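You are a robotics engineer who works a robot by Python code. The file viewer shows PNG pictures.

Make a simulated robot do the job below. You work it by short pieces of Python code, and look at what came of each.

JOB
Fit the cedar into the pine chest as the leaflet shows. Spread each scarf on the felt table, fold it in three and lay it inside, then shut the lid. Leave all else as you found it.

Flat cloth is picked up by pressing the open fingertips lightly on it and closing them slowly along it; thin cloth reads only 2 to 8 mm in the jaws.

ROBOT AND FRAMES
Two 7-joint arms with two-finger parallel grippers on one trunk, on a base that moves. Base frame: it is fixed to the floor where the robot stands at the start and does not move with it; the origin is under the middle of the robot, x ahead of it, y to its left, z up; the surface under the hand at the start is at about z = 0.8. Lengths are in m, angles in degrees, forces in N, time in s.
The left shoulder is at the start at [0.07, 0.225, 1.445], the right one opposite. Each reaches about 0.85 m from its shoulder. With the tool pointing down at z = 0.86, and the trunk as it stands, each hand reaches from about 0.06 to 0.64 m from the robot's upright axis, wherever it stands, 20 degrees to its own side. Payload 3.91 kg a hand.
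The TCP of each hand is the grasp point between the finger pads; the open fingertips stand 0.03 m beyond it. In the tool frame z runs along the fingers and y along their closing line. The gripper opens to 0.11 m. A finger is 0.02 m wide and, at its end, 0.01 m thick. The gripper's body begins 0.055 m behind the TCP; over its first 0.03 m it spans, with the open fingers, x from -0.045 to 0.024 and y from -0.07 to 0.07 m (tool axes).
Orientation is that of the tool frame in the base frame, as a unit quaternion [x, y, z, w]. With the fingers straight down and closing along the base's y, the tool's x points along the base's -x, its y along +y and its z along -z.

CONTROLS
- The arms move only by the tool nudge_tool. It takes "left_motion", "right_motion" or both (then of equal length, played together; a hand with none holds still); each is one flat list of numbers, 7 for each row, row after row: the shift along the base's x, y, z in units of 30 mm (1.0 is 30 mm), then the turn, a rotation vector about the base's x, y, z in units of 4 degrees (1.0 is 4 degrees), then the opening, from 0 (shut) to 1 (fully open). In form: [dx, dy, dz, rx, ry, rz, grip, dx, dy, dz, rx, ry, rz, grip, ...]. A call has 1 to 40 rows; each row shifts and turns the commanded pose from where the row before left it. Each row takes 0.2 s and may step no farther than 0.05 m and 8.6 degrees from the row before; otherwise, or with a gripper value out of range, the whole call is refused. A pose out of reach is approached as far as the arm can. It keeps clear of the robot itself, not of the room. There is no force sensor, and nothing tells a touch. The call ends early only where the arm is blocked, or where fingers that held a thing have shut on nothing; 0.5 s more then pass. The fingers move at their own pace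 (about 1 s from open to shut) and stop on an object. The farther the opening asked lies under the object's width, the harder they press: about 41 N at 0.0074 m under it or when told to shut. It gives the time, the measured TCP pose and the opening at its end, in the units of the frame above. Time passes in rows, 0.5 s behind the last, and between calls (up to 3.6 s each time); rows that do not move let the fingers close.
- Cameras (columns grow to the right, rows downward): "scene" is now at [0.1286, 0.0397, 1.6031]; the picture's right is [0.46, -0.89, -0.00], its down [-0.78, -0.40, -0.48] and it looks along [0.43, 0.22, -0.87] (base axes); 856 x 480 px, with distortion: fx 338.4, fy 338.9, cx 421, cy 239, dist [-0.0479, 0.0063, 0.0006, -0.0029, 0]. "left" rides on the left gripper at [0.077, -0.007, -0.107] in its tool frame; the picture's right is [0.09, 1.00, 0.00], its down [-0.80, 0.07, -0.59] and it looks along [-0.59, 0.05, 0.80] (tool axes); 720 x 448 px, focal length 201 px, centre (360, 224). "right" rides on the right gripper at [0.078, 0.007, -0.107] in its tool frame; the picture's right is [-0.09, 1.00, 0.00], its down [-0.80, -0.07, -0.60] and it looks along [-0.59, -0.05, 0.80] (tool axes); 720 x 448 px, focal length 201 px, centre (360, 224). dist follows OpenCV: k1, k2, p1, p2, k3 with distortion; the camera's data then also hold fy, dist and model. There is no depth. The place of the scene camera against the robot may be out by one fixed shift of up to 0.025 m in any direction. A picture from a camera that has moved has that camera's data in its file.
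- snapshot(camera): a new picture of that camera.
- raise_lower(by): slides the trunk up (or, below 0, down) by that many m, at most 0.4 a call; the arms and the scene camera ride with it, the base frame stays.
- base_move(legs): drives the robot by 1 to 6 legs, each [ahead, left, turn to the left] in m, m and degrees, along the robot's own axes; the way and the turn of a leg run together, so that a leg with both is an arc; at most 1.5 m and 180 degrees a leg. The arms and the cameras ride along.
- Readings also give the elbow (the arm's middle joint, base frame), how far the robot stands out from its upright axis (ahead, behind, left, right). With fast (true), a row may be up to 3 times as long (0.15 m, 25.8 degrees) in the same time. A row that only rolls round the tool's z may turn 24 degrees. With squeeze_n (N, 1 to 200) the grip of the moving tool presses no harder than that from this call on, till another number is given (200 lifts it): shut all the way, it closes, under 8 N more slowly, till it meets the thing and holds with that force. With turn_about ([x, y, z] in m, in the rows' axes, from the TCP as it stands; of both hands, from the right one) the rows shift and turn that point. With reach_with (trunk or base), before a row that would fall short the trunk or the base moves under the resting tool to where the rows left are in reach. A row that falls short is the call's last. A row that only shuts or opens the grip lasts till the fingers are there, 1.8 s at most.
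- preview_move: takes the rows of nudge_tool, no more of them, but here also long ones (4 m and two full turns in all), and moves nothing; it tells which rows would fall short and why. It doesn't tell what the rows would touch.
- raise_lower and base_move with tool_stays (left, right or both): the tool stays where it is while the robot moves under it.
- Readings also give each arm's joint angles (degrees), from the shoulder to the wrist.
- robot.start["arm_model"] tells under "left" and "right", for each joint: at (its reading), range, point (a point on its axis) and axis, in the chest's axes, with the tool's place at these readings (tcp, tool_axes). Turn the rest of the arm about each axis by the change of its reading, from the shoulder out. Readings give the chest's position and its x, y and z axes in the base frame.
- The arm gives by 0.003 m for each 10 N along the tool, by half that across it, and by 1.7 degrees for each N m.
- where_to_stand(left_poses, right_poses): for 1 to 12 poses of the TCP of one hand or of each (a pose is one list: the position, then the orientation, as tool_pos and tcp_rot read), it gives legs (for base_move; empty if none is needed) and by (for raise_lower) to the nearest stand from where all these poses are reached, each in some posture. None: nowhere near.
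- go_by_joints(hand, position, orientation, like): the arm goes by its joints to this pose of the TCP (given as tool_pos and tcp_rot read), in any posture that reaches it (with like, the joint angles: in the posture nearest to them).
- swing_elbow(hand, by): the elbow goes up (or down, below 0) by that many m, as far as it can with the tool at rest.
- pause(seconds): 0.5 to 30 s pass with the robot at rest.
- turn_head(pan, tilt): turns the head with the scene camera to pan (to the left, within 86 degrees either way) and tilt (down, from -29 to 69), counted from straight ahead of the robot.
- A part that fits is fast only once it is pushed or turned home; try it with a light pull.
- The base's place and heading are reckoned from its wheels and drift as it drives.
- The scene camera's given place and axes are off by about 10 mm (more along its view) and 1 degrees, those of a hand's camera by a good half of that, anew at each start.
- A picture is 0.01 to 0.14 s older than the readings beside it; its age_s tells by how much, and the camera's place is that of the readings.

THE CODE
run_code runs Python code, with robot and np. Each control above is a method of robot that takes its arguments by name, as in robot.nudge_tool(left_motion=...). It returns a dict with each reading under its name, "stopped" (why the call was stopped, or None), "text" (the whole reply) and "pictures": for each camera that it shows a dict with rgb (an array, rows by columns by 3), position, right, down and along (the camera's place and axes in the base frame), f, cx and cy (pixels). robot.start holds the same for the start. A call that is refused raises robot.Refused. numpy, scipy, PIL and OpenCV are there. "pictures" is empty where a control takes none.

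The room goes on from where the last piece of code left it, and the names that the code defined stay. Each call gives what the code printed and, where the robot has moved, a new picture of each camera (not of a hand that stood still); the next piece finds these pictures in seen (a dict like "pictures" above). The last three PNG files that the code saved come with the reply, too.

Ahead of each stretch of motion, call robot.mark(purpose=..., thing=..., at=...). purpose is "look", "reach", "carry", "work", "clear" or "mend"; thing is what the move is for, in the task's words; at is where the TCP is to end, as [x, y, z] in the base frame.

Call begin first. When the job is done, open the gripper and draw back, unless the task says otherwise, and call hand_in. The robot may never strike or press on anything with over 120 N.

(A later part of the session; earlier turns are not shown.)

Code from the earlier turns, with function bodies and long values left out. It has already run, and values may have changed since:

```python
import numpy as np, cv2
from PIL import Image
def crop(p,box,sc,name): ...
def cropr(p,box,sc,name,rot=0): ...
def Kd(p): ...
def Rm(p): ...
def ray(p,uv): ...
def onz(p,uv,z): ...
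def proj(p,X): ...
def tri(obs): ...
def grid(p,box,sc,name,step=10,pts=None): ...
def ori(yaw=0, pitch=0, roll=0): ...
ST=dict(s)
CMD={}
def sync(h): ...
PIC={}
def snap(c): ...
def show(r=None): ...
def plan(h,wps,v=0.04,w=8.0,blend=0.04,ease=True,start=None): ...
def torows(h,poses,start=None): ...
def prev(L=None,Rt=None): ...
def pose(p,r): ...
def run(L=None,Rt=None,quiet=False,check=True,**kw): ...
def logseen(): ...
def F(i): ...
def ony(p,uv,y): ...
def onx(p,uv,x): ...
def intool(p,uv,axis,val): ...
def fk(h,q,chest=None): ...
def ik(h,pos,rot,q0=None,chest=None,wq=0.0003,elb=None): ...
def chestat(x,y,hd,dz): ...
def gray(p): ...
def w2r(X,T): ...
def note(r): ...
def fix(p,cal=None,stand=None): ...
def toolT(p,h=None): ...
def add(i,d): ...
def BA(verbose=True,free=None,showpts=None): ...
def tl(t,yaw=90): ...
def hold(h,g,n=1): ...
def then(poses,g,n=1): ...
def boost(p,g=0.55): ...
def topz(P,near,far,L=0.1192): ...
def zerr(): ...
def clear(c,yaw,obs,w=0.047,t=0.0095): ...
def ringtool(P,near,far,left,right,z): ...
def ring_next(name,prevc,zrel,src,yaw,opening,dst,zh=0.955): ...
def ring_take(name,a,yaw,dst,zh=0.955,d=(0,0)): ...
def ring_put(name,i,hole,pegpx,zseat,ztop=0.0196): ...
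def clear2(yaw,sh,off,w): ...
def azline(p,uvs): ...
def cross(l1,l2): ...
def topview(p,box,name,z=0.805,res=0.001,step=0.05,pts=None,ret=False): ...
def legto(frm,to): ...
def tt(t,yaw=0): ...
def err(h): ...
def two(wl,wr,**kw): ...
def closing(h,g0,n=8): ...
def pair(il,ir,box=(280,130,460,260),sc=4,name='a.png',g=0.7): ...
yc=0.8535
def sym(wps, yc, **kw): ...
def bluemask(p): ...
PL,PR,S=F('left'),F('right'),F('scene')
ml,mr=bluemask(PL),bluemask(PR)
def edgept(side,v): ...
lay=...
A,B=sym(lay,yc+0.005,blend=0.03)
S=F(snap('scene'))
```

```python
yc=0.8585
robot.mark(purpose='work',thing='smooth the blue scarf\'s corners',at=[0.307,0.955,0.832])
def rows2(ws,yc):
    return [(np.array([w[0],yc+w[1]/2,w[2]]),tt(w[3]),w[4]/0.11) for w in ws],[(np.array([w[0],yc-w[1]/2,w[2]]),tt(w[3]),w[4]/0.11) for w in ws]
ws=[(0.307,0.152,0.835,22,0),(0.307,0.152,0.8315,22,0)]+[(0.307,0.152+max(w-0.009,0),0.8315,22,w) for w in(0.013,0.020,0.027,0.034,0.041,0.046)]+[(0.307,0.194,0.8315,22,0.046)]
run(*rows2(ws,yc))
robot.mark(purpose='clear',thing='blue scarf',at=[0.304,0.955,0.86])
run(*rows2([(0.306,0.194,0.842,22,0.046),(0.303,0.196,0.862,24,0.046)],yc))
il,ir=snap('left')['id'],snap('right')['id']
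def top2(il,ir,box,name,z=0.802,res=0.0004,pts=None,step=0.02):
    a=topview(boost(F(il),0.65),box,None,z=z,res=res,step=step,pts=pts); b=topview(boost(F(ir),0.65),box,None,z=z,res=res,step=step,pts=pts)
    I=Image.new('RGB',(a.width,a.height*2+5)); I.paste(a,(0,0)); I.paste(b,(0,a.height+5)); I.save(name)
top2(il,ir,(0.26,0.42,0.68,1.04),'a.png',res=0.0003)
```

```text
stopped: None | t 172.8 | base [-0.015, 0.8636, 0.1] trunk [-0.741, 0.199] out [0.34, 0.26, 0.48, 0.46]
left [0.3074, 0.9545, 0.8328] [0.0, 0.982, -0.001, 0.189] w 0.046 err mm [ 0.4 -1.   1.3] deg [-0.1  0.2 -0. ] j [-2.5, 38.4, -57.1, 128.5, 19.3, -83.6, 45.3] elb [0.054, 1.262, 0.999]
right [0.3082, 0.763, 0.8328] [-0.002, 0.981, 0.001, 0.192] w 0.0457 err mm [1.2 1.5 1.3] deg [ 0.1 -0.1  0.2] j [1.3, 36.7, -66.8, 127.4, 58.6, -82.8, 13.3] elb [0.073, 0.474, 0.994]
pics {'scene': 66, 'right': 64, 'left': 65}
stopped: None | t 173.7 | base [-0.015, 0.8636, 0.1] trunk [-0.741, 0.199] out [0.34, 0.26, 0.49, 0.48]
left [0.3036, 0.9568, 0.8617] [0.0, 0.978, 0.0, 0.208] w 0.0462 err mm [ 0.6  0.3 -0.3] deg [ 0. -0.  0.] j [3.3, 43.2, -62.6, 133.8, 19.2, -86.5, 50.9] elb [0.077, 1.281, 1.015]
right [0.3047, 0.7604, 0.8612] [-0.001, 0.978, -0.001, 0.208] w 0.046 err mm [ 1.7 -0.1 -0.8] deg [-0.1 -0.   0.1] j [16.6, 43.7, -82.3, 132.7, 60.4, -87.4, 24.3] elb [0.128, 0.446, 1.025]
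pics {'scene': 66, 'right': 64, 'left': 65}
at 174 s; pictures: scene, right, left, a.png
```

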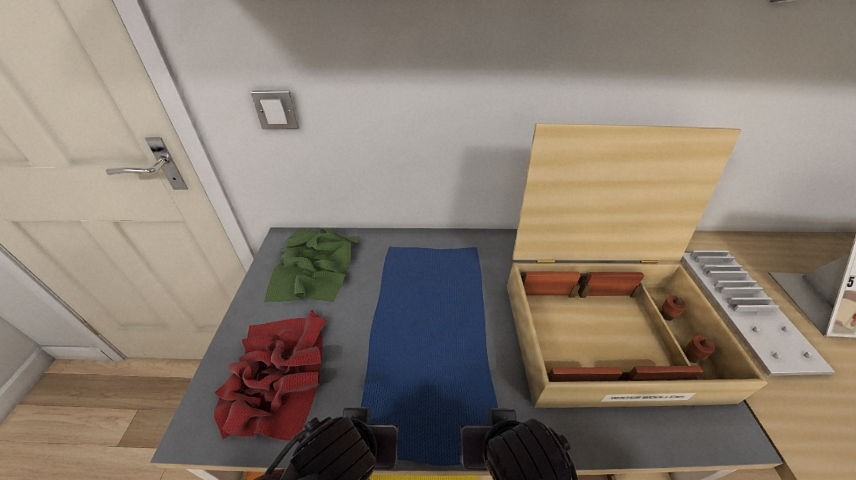

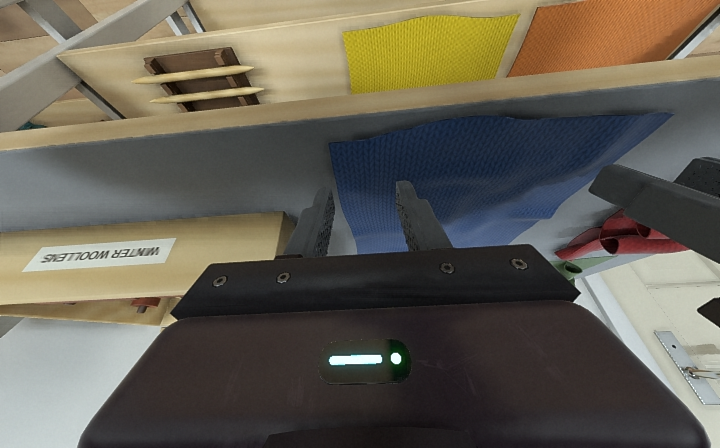

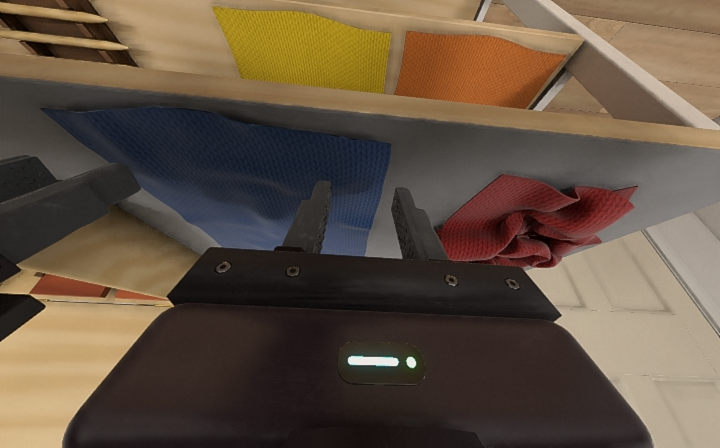

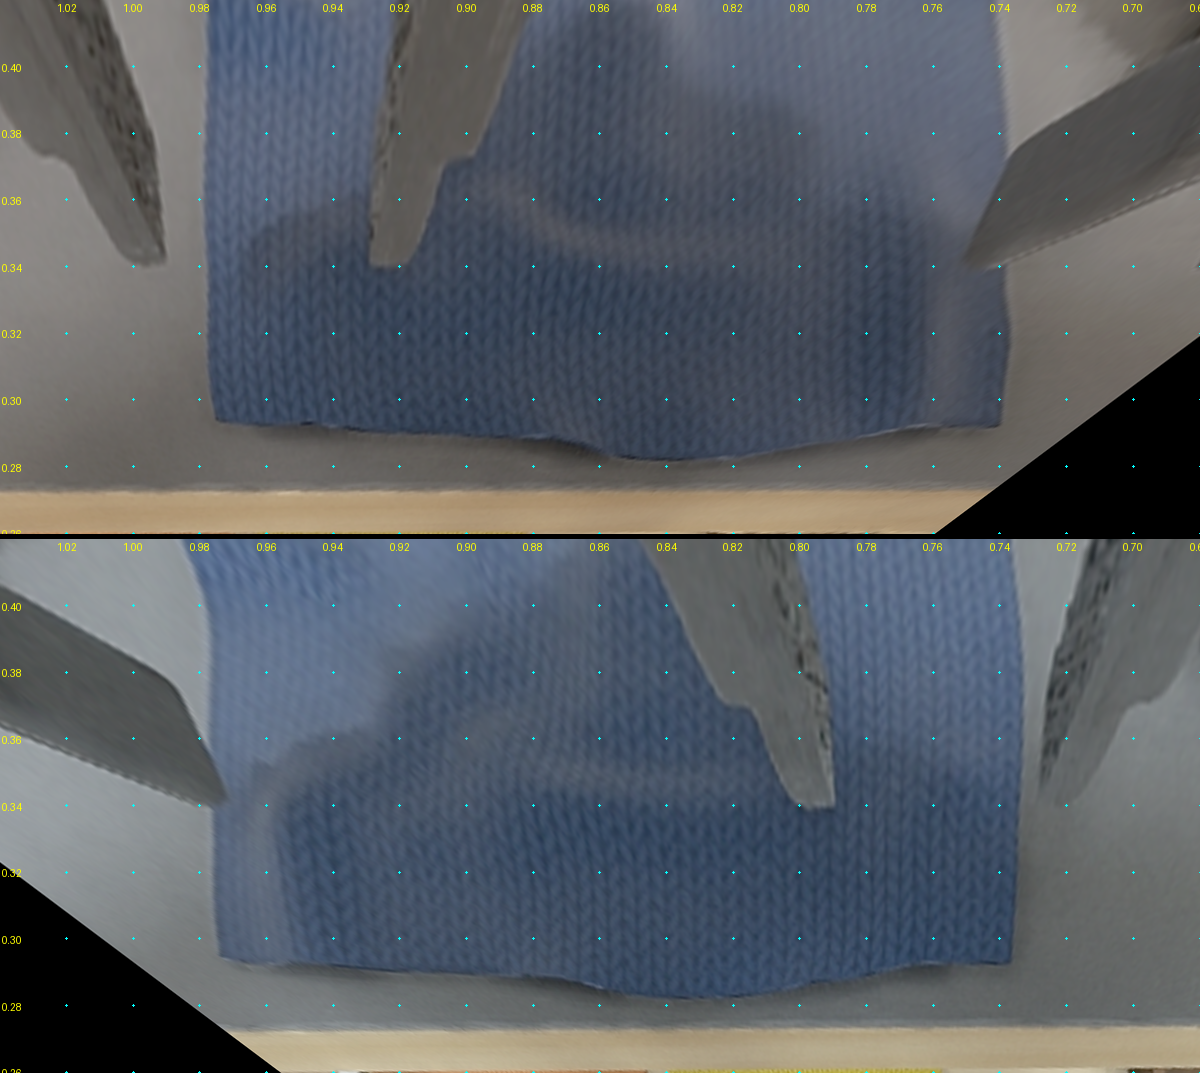

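```python
def tipoff(t):
    # from the TCP to the lowest edge of the fingertips, for a lean t
    t=np.radians(t); sg=1 if t>=0 else -1
    return 0.03*np.sin(t)-sg*0.01*np.cos(t),-(0.03*np.cos(t)+0.01*abs(np.sin(t)))
def pinchrows(xl,xr,yl,yr,t,w=0.034,tab=0.008,zs=0.801,press=0.0017,n=6):
    """contact lines xl,xr; side edges yl,yr; gives the pose above, the rows down, and the closing rows"""
    dx,dz=tipoff(t); z=zs-dz-press; out=[]
    for x,y,sg in((xl,yl,1),(xr,yr,-1)):
        c=np.array([x-dx,y-sg*(tab+w/2),z])
        down=[(c+[0,0,h],tt(t),w/0.11) for h in(0.012,0.006,0.002,0)]
        ws=[w*(1-(k+1)/n) for k in range(n)]
        cl=[(c+[0,-sg*min(w-ww,w-0.004)/2*f,0],tt(t),ww/0.11) for ww,f in zip(ws,[0.4,0.75,0.9,1,1,1,1,1])]
        out.append((down,cl))
    return out
(dl,cl),(dr,cr)=pinchrows(0.304,0.304,0.975,0.737,24)
robot.mark(purpose='reach',thing='blue scarf, near corners',at=dl[-1][0].tolist())
run(dl,dr)
robot.mark(purpose='work',thing='fold the near third of the blue scarf',at=[0.585,0.933,0.86])
run(cl,cr)
il,ir=snap('left')['id'],snap('right')['id']; pair(il,ir)
sp=CMD['left'][0][1]-CMD['right'][0][1]; yc=(CMD['left'][0][1]+CMD['right'][0][1])/2; print(sp,yc)
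fold1=[(0.315,sp,0.885,22,0,0.02),(0.38,sp,0.94,17,0,0.025),(0.46,sp,0.955,11,0,0.025),(0.54,sp,0.92,0,0,0.025),(0.585,sp,0.868,-12,0,0.02)]
A,B=sym(fold1,yc,blend=0.05); print(len(A),prev(A,B))
```

```text
stopped: None | t 174.7 | base [-0.015, 0.8636, 0.1] trunk [-0.741, 0.199] out [0.34, 0.26, 0.49, 0.47]
left [0.3011, 0.95, 0.8326] [-0.001, 0.978, 0.0, 0.209] w 0.0343 err mm [0.2 0.  1.8] deg [-0.  -0.1  0.1] j [5.6, 42.8, -67.2, 129.0, 18.7, -82.6, 54.6] elb [0.085, 1.279, 1.015]
right [0.3017, 0.7617, 0.8327] [-0.001, 0.978, -0.001, 0.209] w 0.034 err mm [ 0.8 -0.3  1.9] deg [-0.1 -0.1  0.1] j [6.0, 39.8, -74.5, 128.1, 61.6, -81.1, 17.1] elb [0.091, 0.462, 1.005]
pics {'scene': 66, 'right': 68, 'left': 67}
stopped: None | t 176.5 | base [-0.015, 0.8636, 0.1] trunk [-0.741, 0.199] out [0.34, 0.26, 0.48, 0.47]
left [0.3009, 0.9344, 0.8326] [0.001, 0.977, -0.002, 0.211] w 0.0022 err mm [-0.  -0.6  1.8] deg [-0.2 -0.4 -0.2] j [10.2, 41.2, -71.9, 127.9, 18.4, -84.0, 57.7] elb [0.102, 1.273, 1.012]
right [0.303, 0.7764, 0.8329] [0.002, 0.978, 0.0, 0.21] w 0.002 err mm [ 2.1 -0.6  2.1] deg [ 0.  -0.2 -0.2] j [14.1, 39.1, -82.6, 126.7, 62.2, -83.6, 22.8] elb [0.122, 0.465, 1.008]
pics {'scene': 66, 'right': 68, 'left': 67}
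0.15799999999999992 0.856
18 left hand would fall short: row 11, 12, 13, 14, 15, 16, 17, 18 (row 11: the arm would meet the robot's body; short by 0.019 m and 2.0 degrees; another posture of the arm reaches the last pose; with reach_with the robot looks for a place from which the rows are in reach)
right hand would fall short: row 10, 11, 12, 13, 14, 15, 16, 17, 18 (row 10: the arm would meet the robot's body; short by 0.023 m and 2.0 degrees; another posture of the arm reaches the last pose; with reach_with the robot looks for a place from which the rows are in reach)
at 177 s; pictures: scene, right, left, a.png
```

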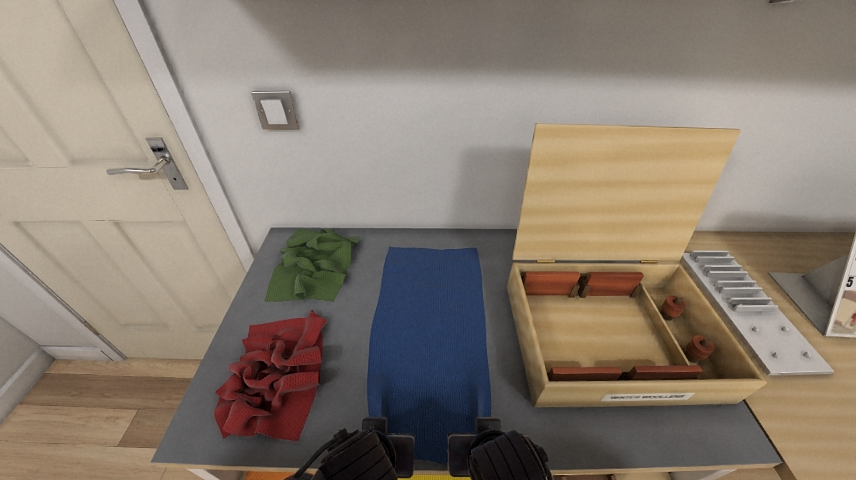

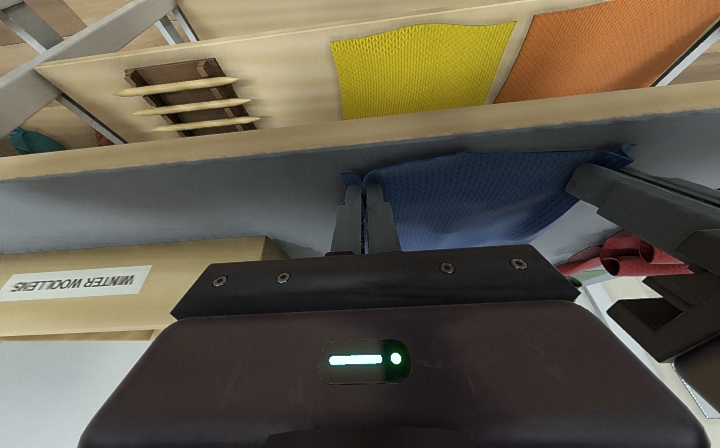

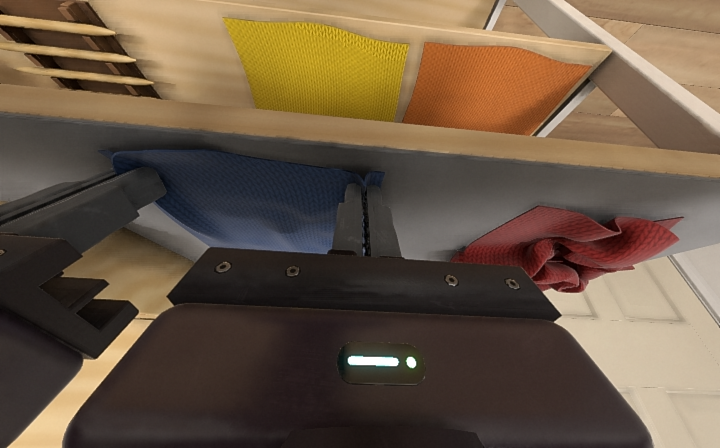

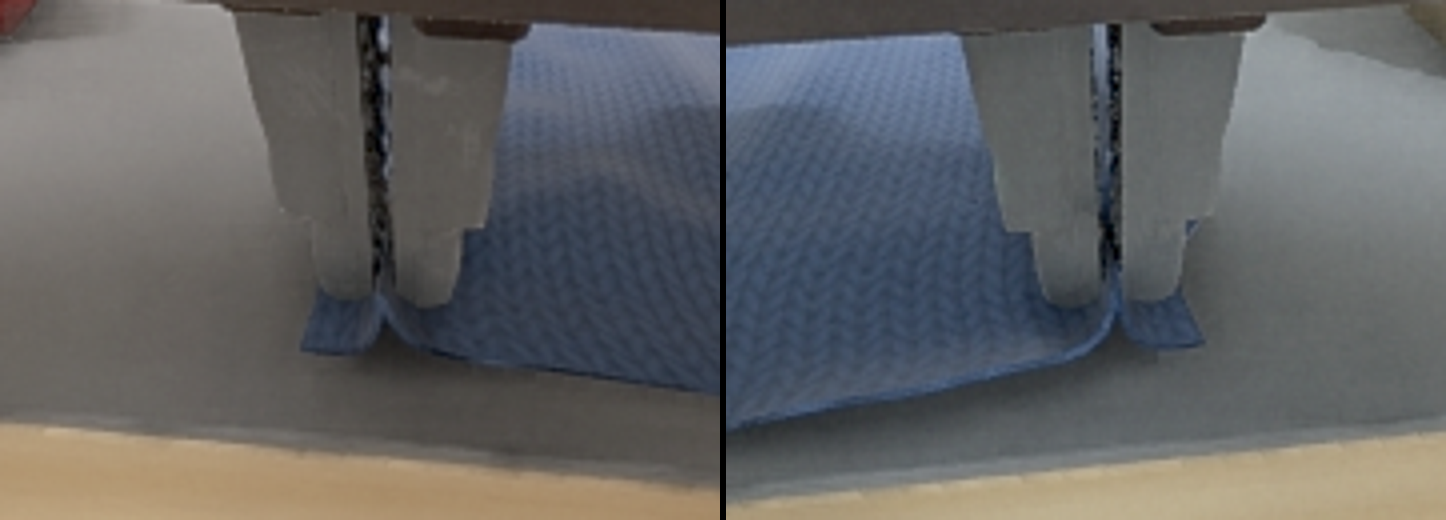

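```python
for ts in[(28,32,30,22,10),(28,32,28,18,5),(30,38,36,28,15),(26,26,22,12,0),(24,20,16,8,0),(30,38,36,24,5),(30,38,36,24,-5)]:
    f1=[(0.315,sp,0.885,ts[0],0,0.02),(0.38,sp,0.935,ts[1],0,0.025),(0.46,sp,0.95,ts[2],0,0.025),(0.54,sp,0.915,ts[3],0,0.025),(0.585,sp,0.865,ts[4],0,0.02)]
    A,B=sym(f1,yc,blend=0.05); print(ts,len(A),prev(A,B)[:260].replace('\n',' | '))
```

```text
(28, 32, 30, 22, 10) 18 every row is in reach
(28, 32, 28, 18, 5) 18 every row is in reach
(30, 38, 36, 28, 15) 18 every row is in reach
(26, 26, 22, 12, 0) 18 every row is in reach
(24, 20, 16, 8, 0) 18 every row is in reach
(30, 38, 36, 24, 5) 18 every row is in reach
(30, 38, 36, 24, -5) 18 every row is in reach
at 177 s; pictures: scene
```

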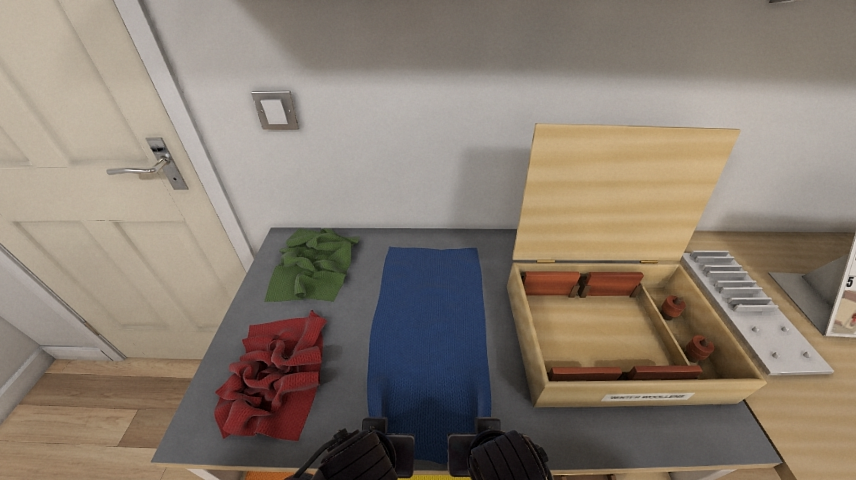

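```python
f1=[(0.312,sp,0.885,28,0,0.02),(0.37,sp,0.935,32,0,0.025),(0.445,sp,0.95,28,0,0.025),(0.525,sp,0.92,18,0,0.025),(0.572,sp,0.875,5,0,0.02)]
A,B=sym(f1,yc,blend=0.05); run(A,B)
S=F(snap('scene')); topview(boost(S,0.8),(0.25,0.9,0.62,1.12),'c.png',z=0.805,res=0.0007)
```

```text
!!! STOPPED stopped in row 15 (left hand): the arm was blocked (arm near the robot's body); the commanded pose is now the measured one
clock: 181.0
left_tool_pos: [0.5114, 0.9343, 0.9232]
left_tcp_rot: [0.0, 0.986, -0.002, 0.166]
left_grip_width: 0.0022
left_joint angles: [17.5, 3.9, -31.1, 102.6, 17.1, -99.3, 13.9]
left_elbow: [0.162, 1.1, 0.964]
right_tool_pos: [0.5118, 0.7774, 0.9226]
right_tcp_rot: [0.002, 0.986, 0.001, 0.167]
right_grip_width: 0.002
right_joint angles: [14.0, 2.2, -22.6, 104.8, -0.6, -99.1, 23.9]
right_elbow: [0.149, 0.636, 0.959]
left joints allow a turn about the tool's z of: [0.0, -200.0]
right joints a
stopped: stopped in row 15 (left hand): the arm was blocked (arm near the robot's body); the commanded pose is now the measured one | t 181.0 | base [-0.0152, 0.8636, 0.1] trunk [-0.74, 0.2] out [0.55, 0.26, 0.3, 0.29]
left [0.5114, 0.9343, 0.9232] [0.0, 0.986, -0.002, 0.166] w 0.0022 err mm [-60.6  -0.7  48.2] deg [ -0.2 -14.1  -0. ] j [17.5, 3.9, -31.1, 102.6, 17.1, -99.3, 13.9] elb [0.162, 1.1, 0.964]
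right [0.5118, 0.7774, 0.9226] [0.002, 0.986, 0.001, 0.167] w 0.002 err mm [-60.2   0.4  47.6] deg [  0.1 -14.2  -0.2] j [14.0, 2.2, -22.6, 104.8, -0.6, -99.1, 23.9] elb [0.149, 0.636, 0.959]
pics {'scene': 66, 'right': 70, 'left': 69}
Traceback (most recent call last):
  File "code83", line 3, in <module>
    A,B=sym(f1,yc,blend=0.05); run(A,B)
                               ~~~^^^^^
  File "code8", line 22, in run
    raise RuntimeError('stopped')
RuntimeError: stopped
at 181 s; pictures: scene, right, left
```

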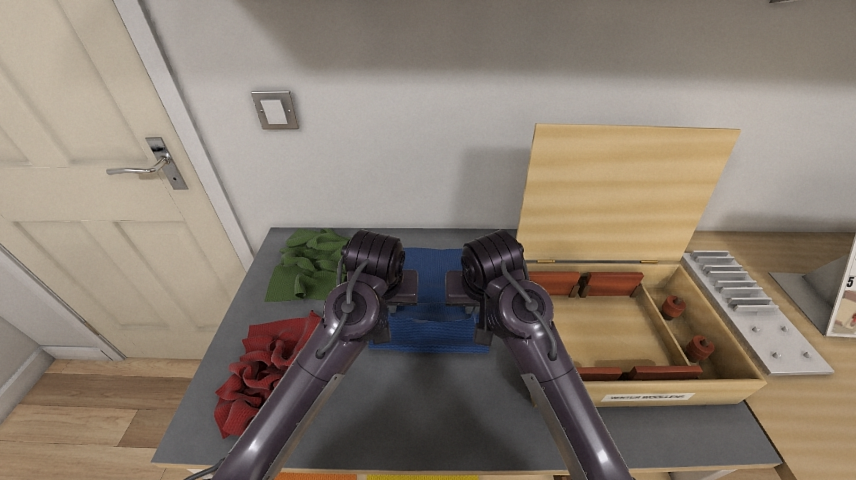

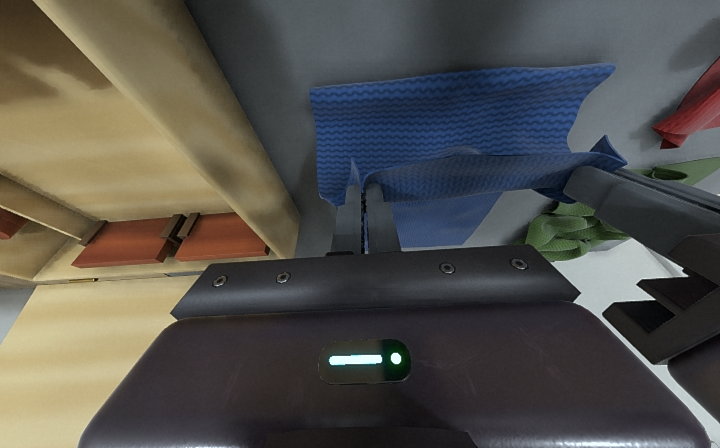

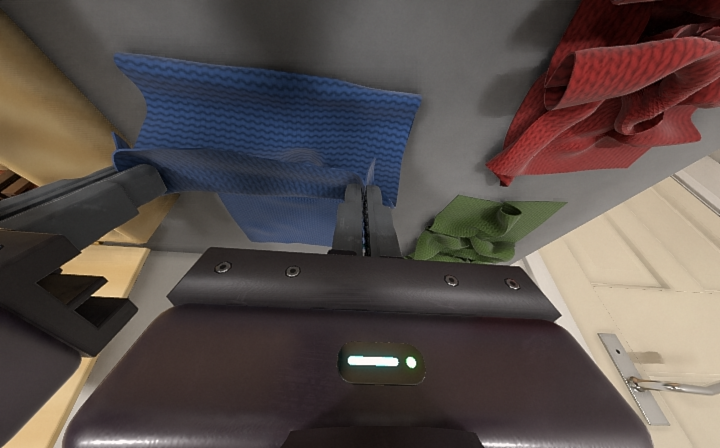

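```python
logseen(); PL,PR,S=F('left'),F('right'),F('scene')
print(tri([(PL,(421,96)),(PR,(615,66))]),tri([(PL,(114,55)),(PR,(310,88))]))
topview(boost(S,0.8),(0.35,0.9,0.62,1.12),'c.png',z=0.807,res=0.0007)
print(CMD['left'][2],CMD['right'][2])
for f1 in ([(0.545,sp,0.90,13,0,0.02),(0.578,sp,0.872,6,0,0.02)],[(0.545,sp,0.90,10,0,0.02),(0.578,sp,0.872,0,0,0.02)]):
    A,B=sym(f1,yc,blend=0.03); print(len(A),prev(A,B)[:260])
```

```text
{'scene': 71, 'right': 72, 'left': 73}
(array([0.4854, 0.9782, 0.8141]), [0.0009789175682128862, 0.0009789175682127088]) (array([0.4805, 0.7391, 0.8097]), [0.0007470377180924131, 0.0007470377180924353])
0.0 0.0
6 every row is in reach
6 every row is in reach
at 181 s; pictures: scene, c.png
```

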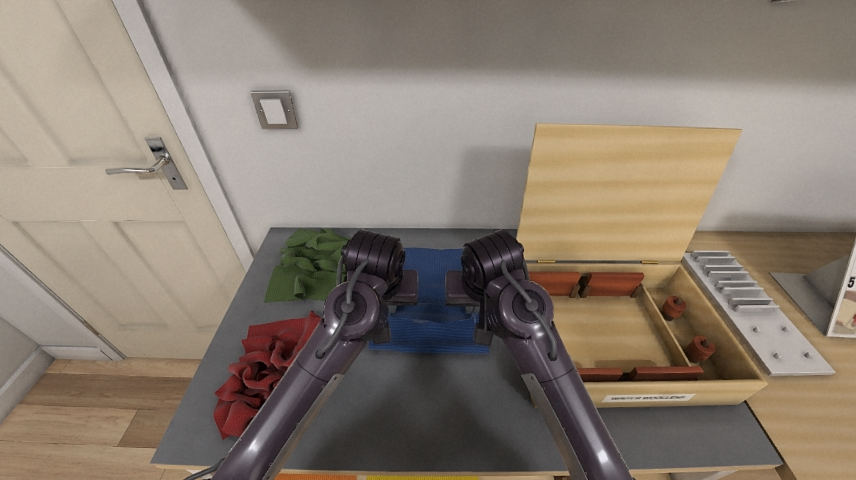

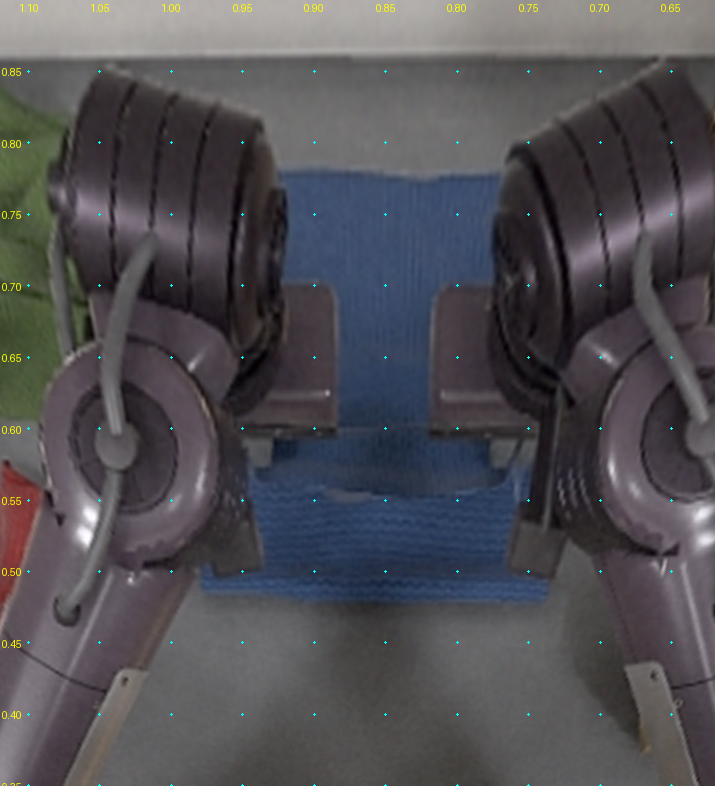

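```python
robot.mark(purpose='work',thing='fold the near third of the blue scarf',at=[0.485,0.934,0.888])
f1=[(0.478,sp,0.91,15,0,0.015),(0.482,sp,0.888,8,0,0.012)]
A,B=sym(f1,yc,blend=0.015); run(A,B)
il,ir=snap('left')['id'],snap('right')['id']; S=F(snap('scene'))
topview(boost(S,0.8),(0.35,0.9,0.62,1.12),'c.png',z=0.807,res=0.0007)
```

```text
stopped: None | t 184.1 | base [-0.015, 0.8636, 0.1] trunk [-0.74, 0.2] out [0.53, 0.26, 0.28, 0.28]
left [0.484, 0.935, 0.8879] [0.001, 0.998, -0.001, 0.07] w 0.0022 err mm [ 2.   0.  -0.1] deg [-0.1 -0.  -0.1] j [12.8, -3.1, -21.4, 99.6, -4.0, -105.0, 24.9] elb [0.14, 1.066, 0.958]
right [0.4837, 0.7777, 0.8873] [0.001, 0.997, 0.001, 0.071] w 0.002 err mm [ 1.7  0.7 -0.7] deg [ 0.1 -0.1 -0.1] j [10.8, -5.1, -14.4, 101.2, -16.7, -105.4, 31.3] elb [0.133, 0.671, 0.956]
pics {'scene': 71, 'right': 72, 'left': 73}
at 184 s; pictures: scene, right, left, c.png
```

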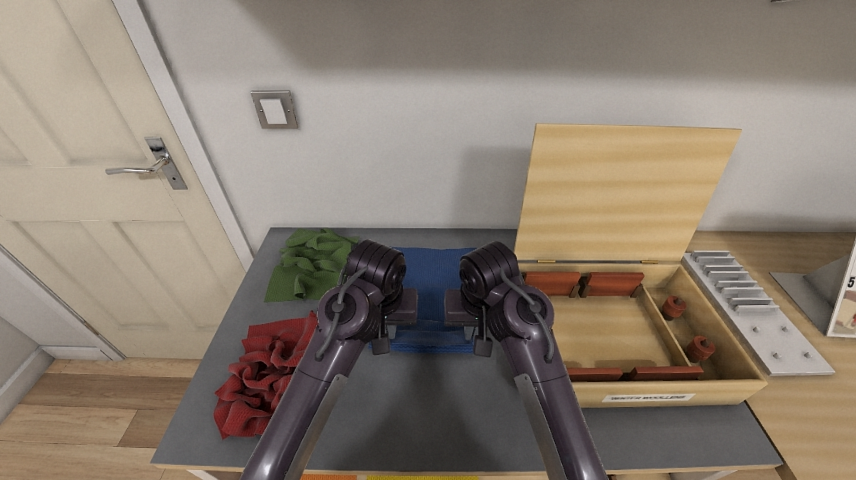

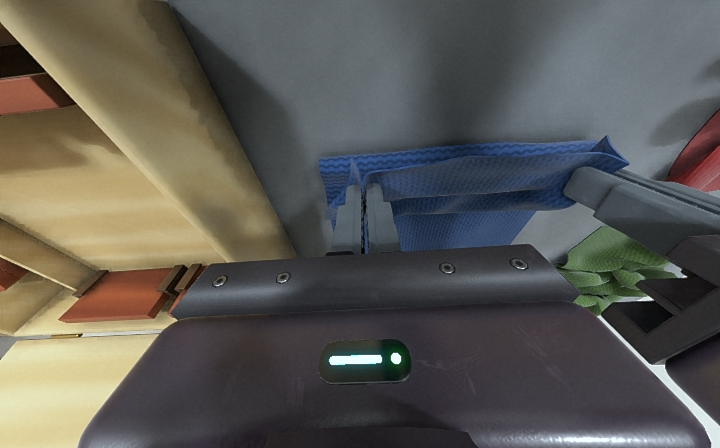

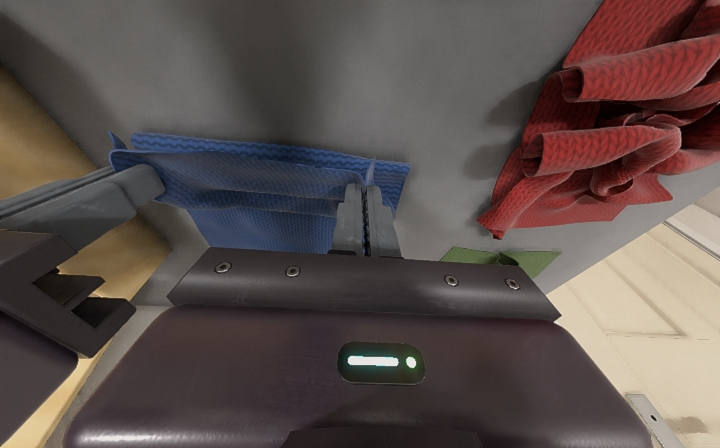

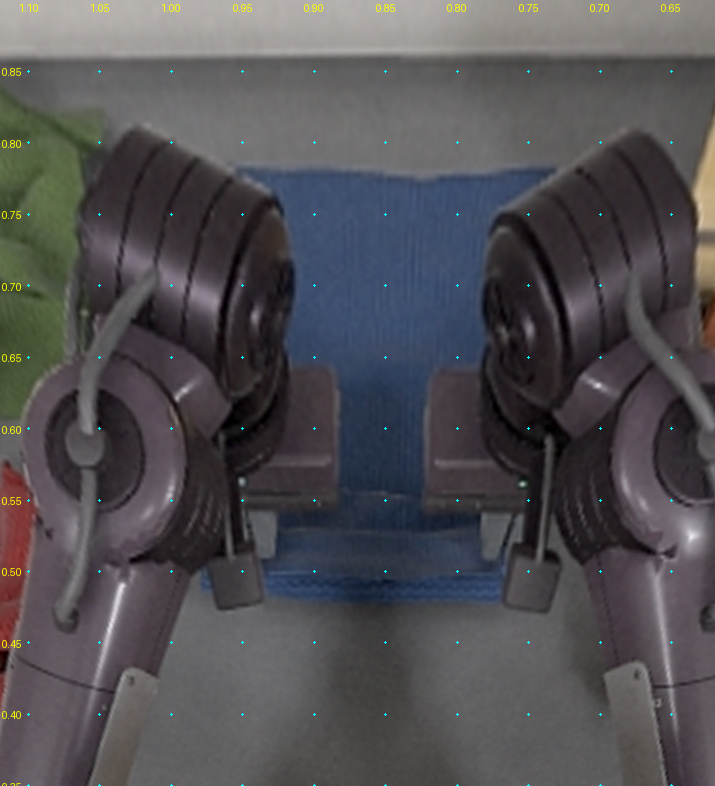

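```python
robot.mark(purpose='mend',thing='first fold of the blue scarf',at=[0.39,0.935,0.922])
r=note(robot.raise_lower(by=0.07))
for h in('left','right'): CMD[h][0]=CMD[h][0]+[0,0,0.07]
show(r)
f1=[(0.425,sp,0.957,22,0,0.014),(0.388,sp,0.922,26,0,0.014)]
A,B=sym(f1,yc,blend=0.02,w=3); print(len(A)); run(A,B)
il,ir=snap('left')['id'],snap('right')['id']; S=F(snap('scene'))
topview(boost(S,0.8),(0.35,0.9,0.62,1.12),'c.png',z=0.805,res=0.0007)
```

```text
stopped: the arm was blocked (arm near the robot's body); the commanded pose is now the measured one | t 185.3 | base [-0.015, 0.8636, 0.1] trunk [-0.777, 0.163] out [0.54, 0.26, 0.28, 0.28]
left [0.4845, 0.9343, 0.9298] [0.002, 0.998, 0.0, 0.07] w 0.0022 err mm [  2.5  -0.7 -28.2] deg [ 0.  -0.  -0.2] j [13.2, -3.2, -21.5, 100.1, -3.8, -106.0, 24.8] elb [0.142, 1.065, 0.994]
right [0.484, 0.7776, 0.9299] [0.001, 0.997, 0.001, 0.071] w 0.002 err mm [  2.    0.6 -28.1] deg [ 0.1 -0.1 -0.1] j [11.0, -5.7, -14.0, 101.9, -17.4, -106.5, 31.5] elb [0.134, 0.674, 0.992]
pics {'scene': 76, 'right': 75, 'left': 74}
10
!!! STOPPED None
clock: 187.9
left_tool_pos: [0.3895, 0.9342, 0.8936]
left_tcp_rot: [0.0, 0.975, 0.001, 0.224]
left_grip_width: 0.0022
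left_joint angles: [2.2, 26.4, -45.4, 120.9, 0.8, -85.9, 49.8]
left_elbow: [0.079, 1.21, 1.007]
right_tool_pos: [0.3895, 0.7775, 0.8941]
right_tcp_rot: [0.003, 0.975, 0.001, 0.224]
right_grip_width: 0.002
right_joint angles: [-2.5, 26.1, -36.8, 122.7, -13.7, -84.7, 58.4]
right_elbow: [0.064, 0.518, 1.006]
left joints allow a turn about the tool's z of: [280.0, -180.0]
right joint
stopped: None | t 187.9 | base [-0.015, 0.8636, 0.1] trunk [-0.777, 0.163] out [0.42, 0.26, 0.42, 0.42]
left [0.3895, 0.9342, 0.8936] [0.0, 0.975, 0.001, 0.224] w 0.0022 err mm [  1.5  -0.8 -28.4] deg [0.1 0.1 0. ] j [2.2, 26.4, -45.4, 120.9, 0.8, -85.9, 49.8] elb [0.079, 1.21, 1.007]
right [0.3895, 0.7775, 0.8941] [0.003, 0.975, 0.001, 0.224] w 0.002 err mm [  1.5   0.5 -27.9] deg [ 0.2  0.1 -0.3] j [-2.5, 26.1, -36.8, 122.7, -13.7, -84.7, 58.4] elb [0.064, 0.518, 1.006]
pics {'scene': 76, 'right': 75, 'left': 74}
Traceback (most recent call last):
  File "code86", line 7, in <module>
    A,B=sym(f1,yc,blend=0.02,w=3); print(len(A)); run(A,B)
                                                  ~~~^^^^^
  File "code8", line 22, in run
    raise RuntimeError('stopped')
RuntimeError: stopped
at 188 s; pictures: scene, right, left
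```

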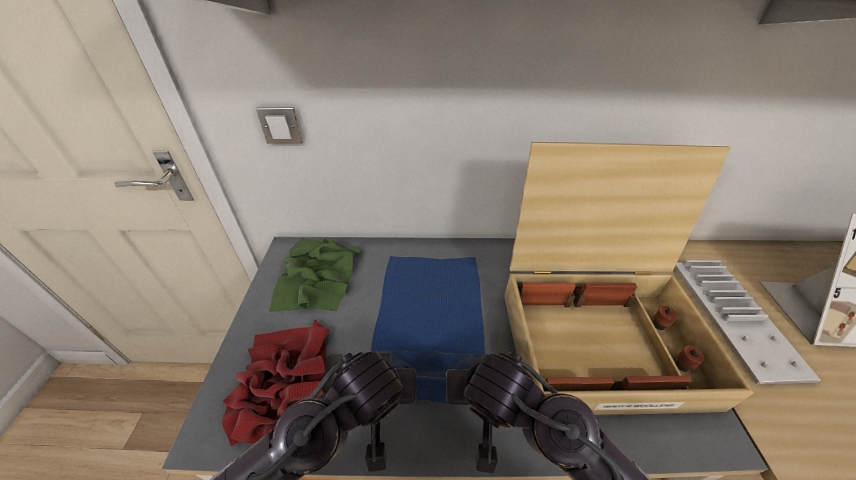

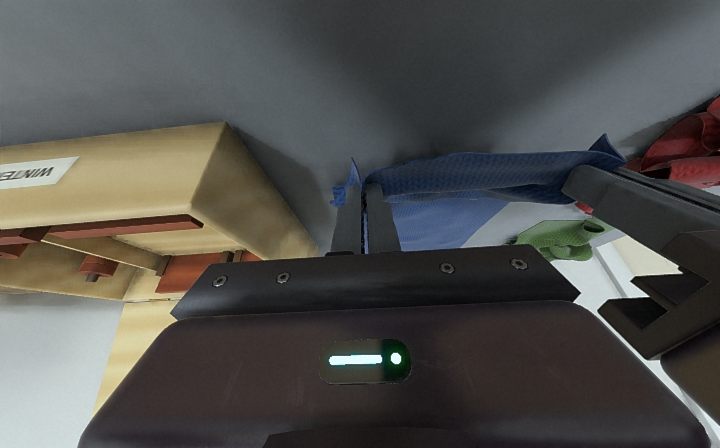

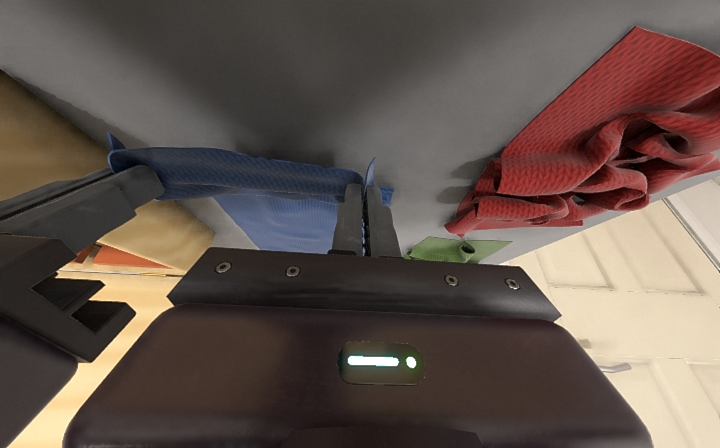

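```python
def lift(by,**kw):
    r=note(robot.raise_lower(by=by,**kw)); sync('left'); sync('right'); show(r)
    if r['stopped']: raise RuntimeError(r['stopped'])
def drive(legs,**kw):
    r=note(robot.base_move(legs=legs,**kw)); sync('left'); sync('right'); show(r)
    if r['stopped']: raise RuntimeError(r['stopped'])
logseen(); S=F('scene'); grid(boost(S,0.7),(350,320,510,420),7,'c.png'); pair(PIC['left']['id'],PIC['right']['id'],box=(100,120,640,270),sc=1.4,g=0.55)
grid(boost(F('left'),0.55),(180,130,420,260),5.5,'b.png')
```

```text
{'scene': 77, 'right': 78, 'left': 79}
at 188 s; pictures: c.png, a.png, b.png
```

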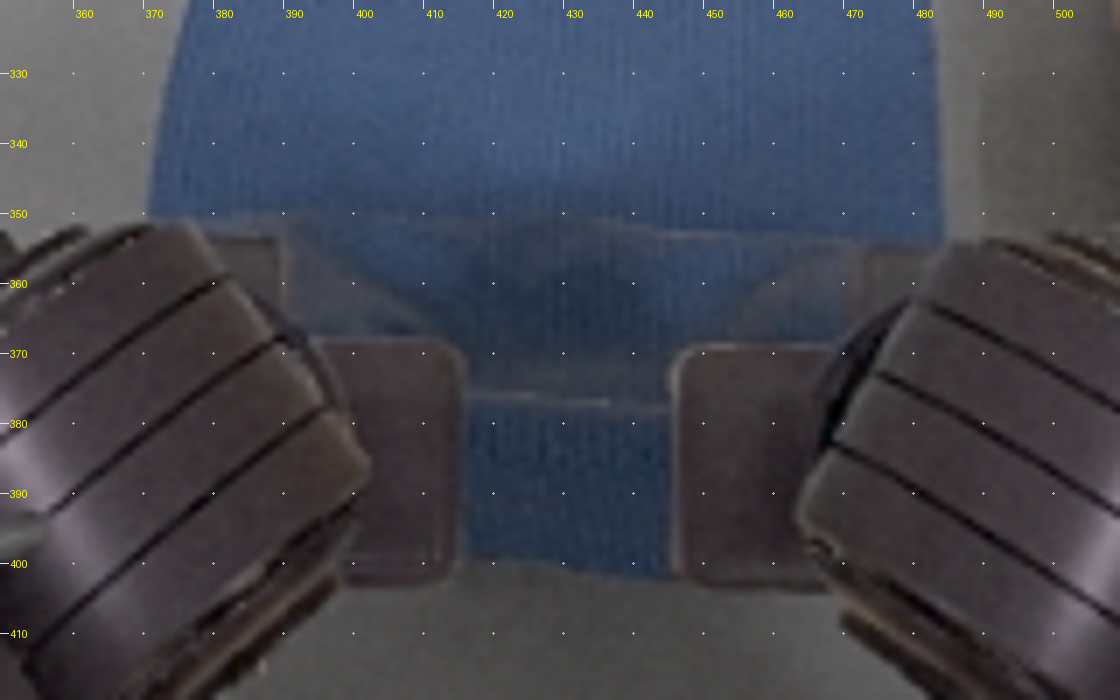

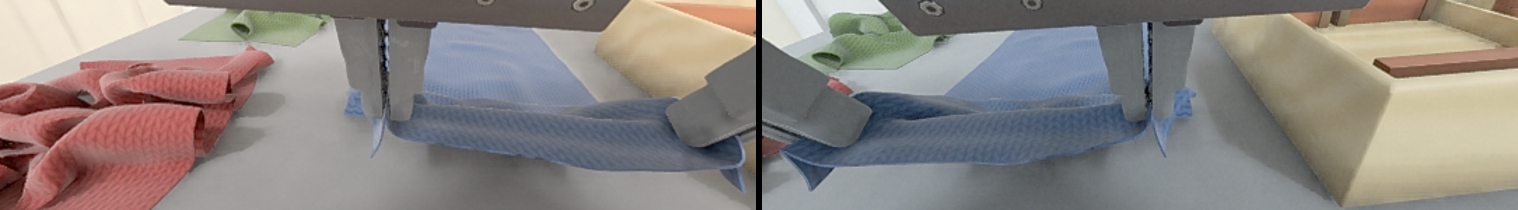

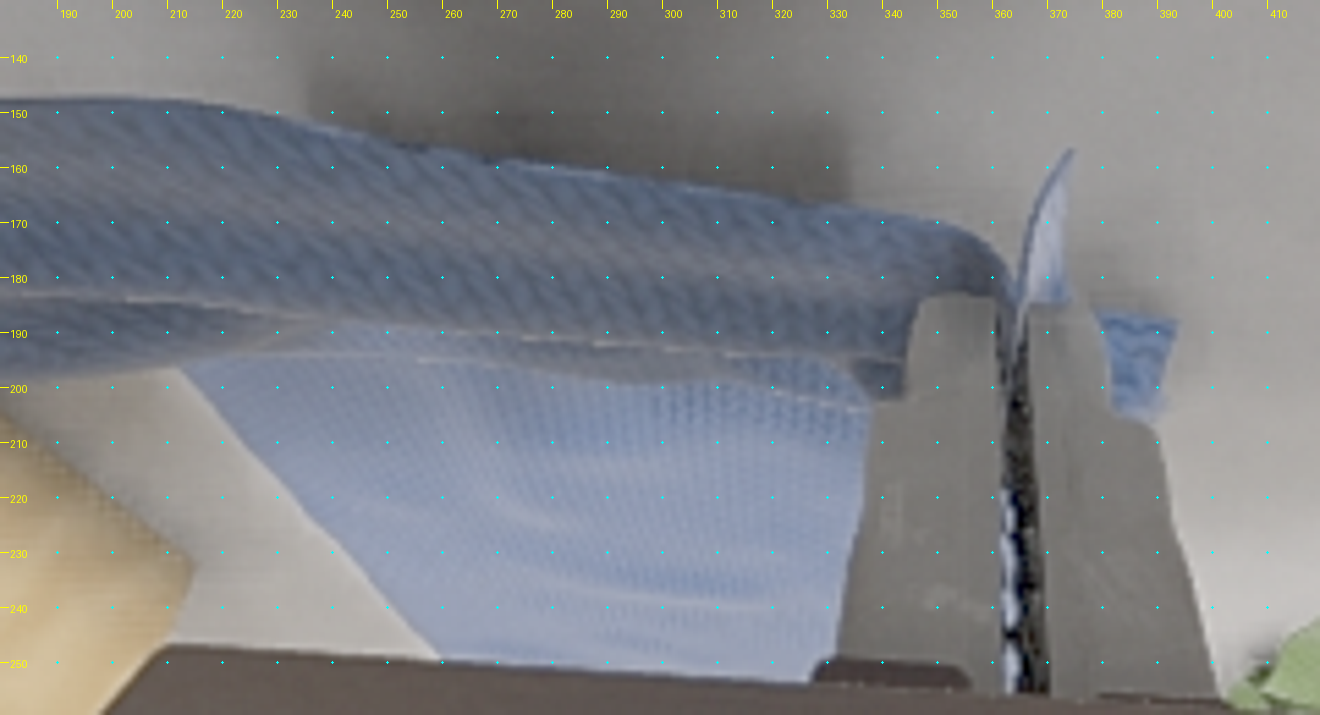

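```python
robot.mark(purpose='work',thing='fold the blue scarf in three',at=[0.571,0.935,1.088])
f1=[(0.40,sp,0.95,36,0,0.02),(0.48,sp,1.015,45,0,0.025),(0.571,sp,1.085,52,0,0.022)]
A,B=sym(f1,yc-0.003,blend=0.04); print(len(A)); run(A,B)
il,ir=snap('left')['id'],snap('right')['id']; S=F(snap('scene'))
topview(boost(S,0.8),(0.45,0.9,0.62,1.12),'c.png',z=0.805,res=0.0006)
```

```text
14
stopped: None | t 191.2 | base [-0.015, 0.8636, 0.1] trunk [-0.777, 0.163] out [0.62, 0.26, 0.39, 0.4]
left [0.5714, 0.9321, 1.0856] [0.0, 0.898, -0.002, 0.44] w 0.0022 err mm [0.4 0.1 0.6] deg [-0.2 -0.2 -0.1] j [30.0, 20.0, -40.2, 112.9, -1.8, -82.8, 45.8] elb [0.211, 1.181, 1.041]
right [0.5712, 0.7742, 1.0847] [-0.002, 0.898, 0.0, 0.439] w 0.0022 err mm [ 0.2  0.2 -0.3] deg [-0.1 -0.1  0.2] j [26.5, 21.1, -32.7, 115.0, -14.5, -82.0, 52.6] elb [0.201, 0.542, 1.035]
pics {'scene': 77, 'right': 78, 'left': 79}
at 192 s; pictures: scene, right, left, c.png
```

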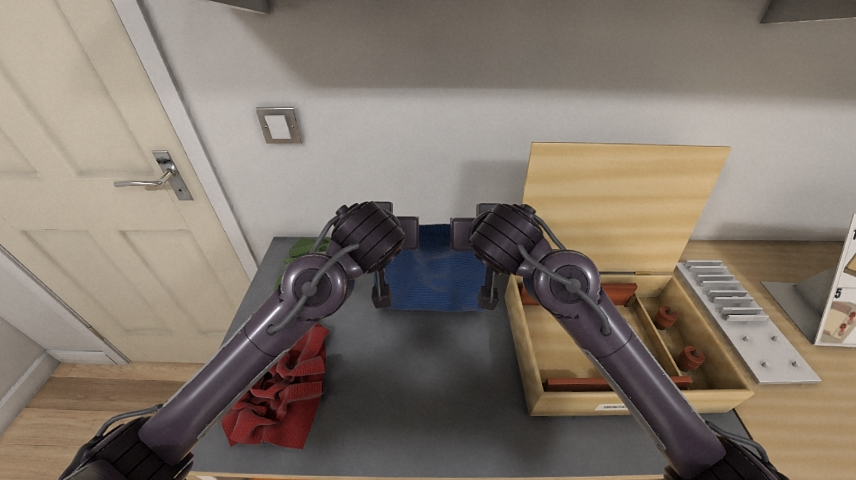

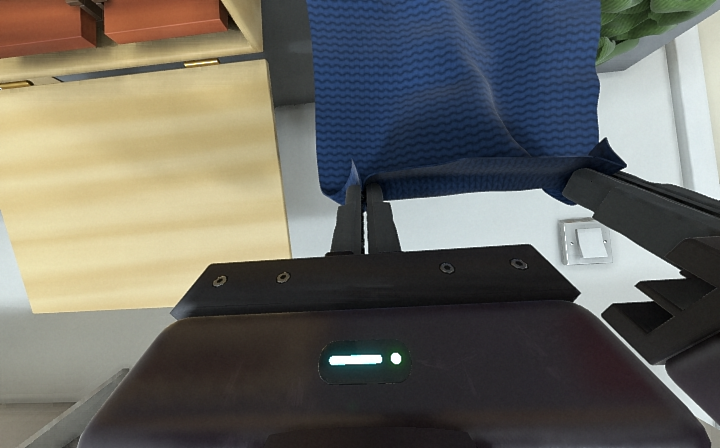

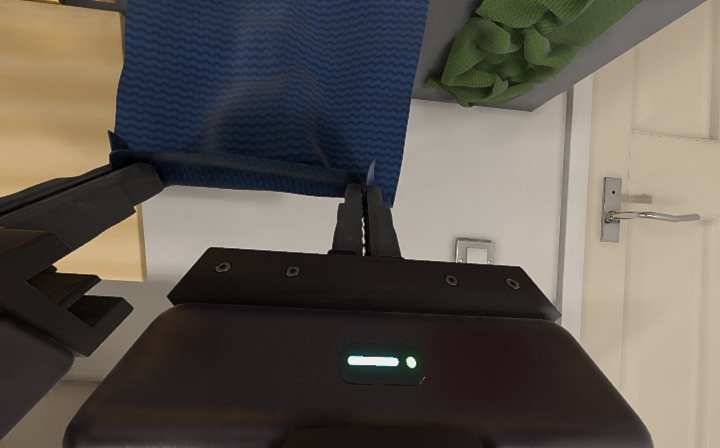

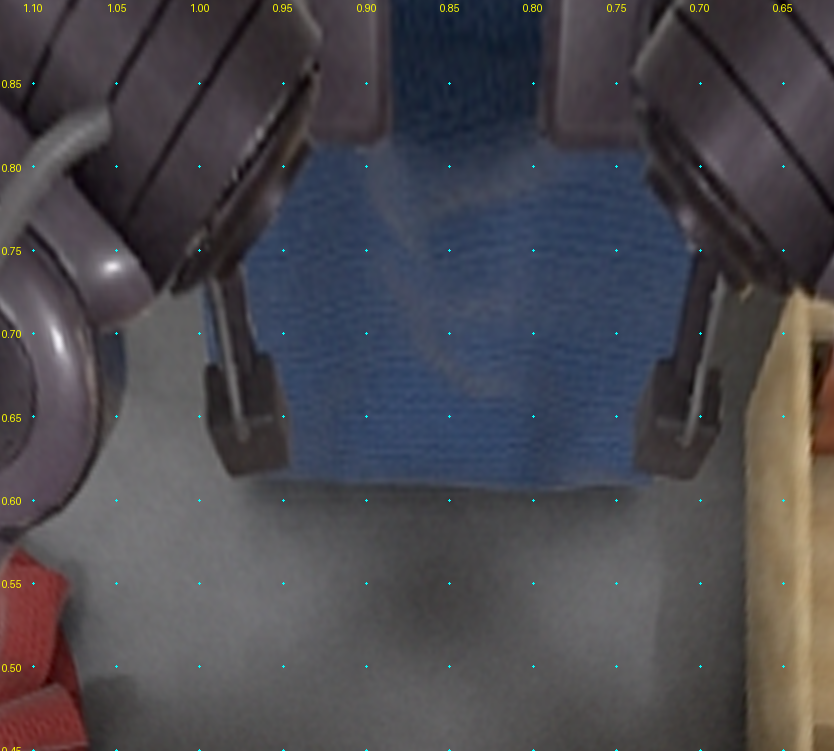

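```python
s=snap('scene'); l=snap('left'); r_=snap('right')
Image.fromarray(s['rgb']).resize((1712,960),Image.LANCZOS).save('s.png')
Image.fromarray(np.hstack([l['rgb'],r_['rgb']])).save('lr.png')
topview(F('scene'),(0.25,0.9,0.25,1.35),'tv.png',res=0.001)
print({c:p['id'] for c,p in PIC.items()})
print({k:v for k,v in ST.items() if 'joint' in k or 'elbow' in k})
```

```text
{'scene': 83, 'right': 85, 'left': 84}
{'left_joint angles': [30.0, 20.0, -40.2, 112.9, -1.8, -82.8, 45.8], 'left_elbow': [0.211, 1.181, 1.041], 'right_joint angles': [26.5, 21.1, -32.7, 115.0, -14.5, -82.0, 52.6], 'right_elbow': [0.201, 0.542, 1.035], "left joints allow a turn about the tool's z of": [360.0, -200.0], "right joints allow a turn about the tool's z of": [220.0, -360.0]}
at 192 s; pictures: s.png, lr.png, tv.png
```

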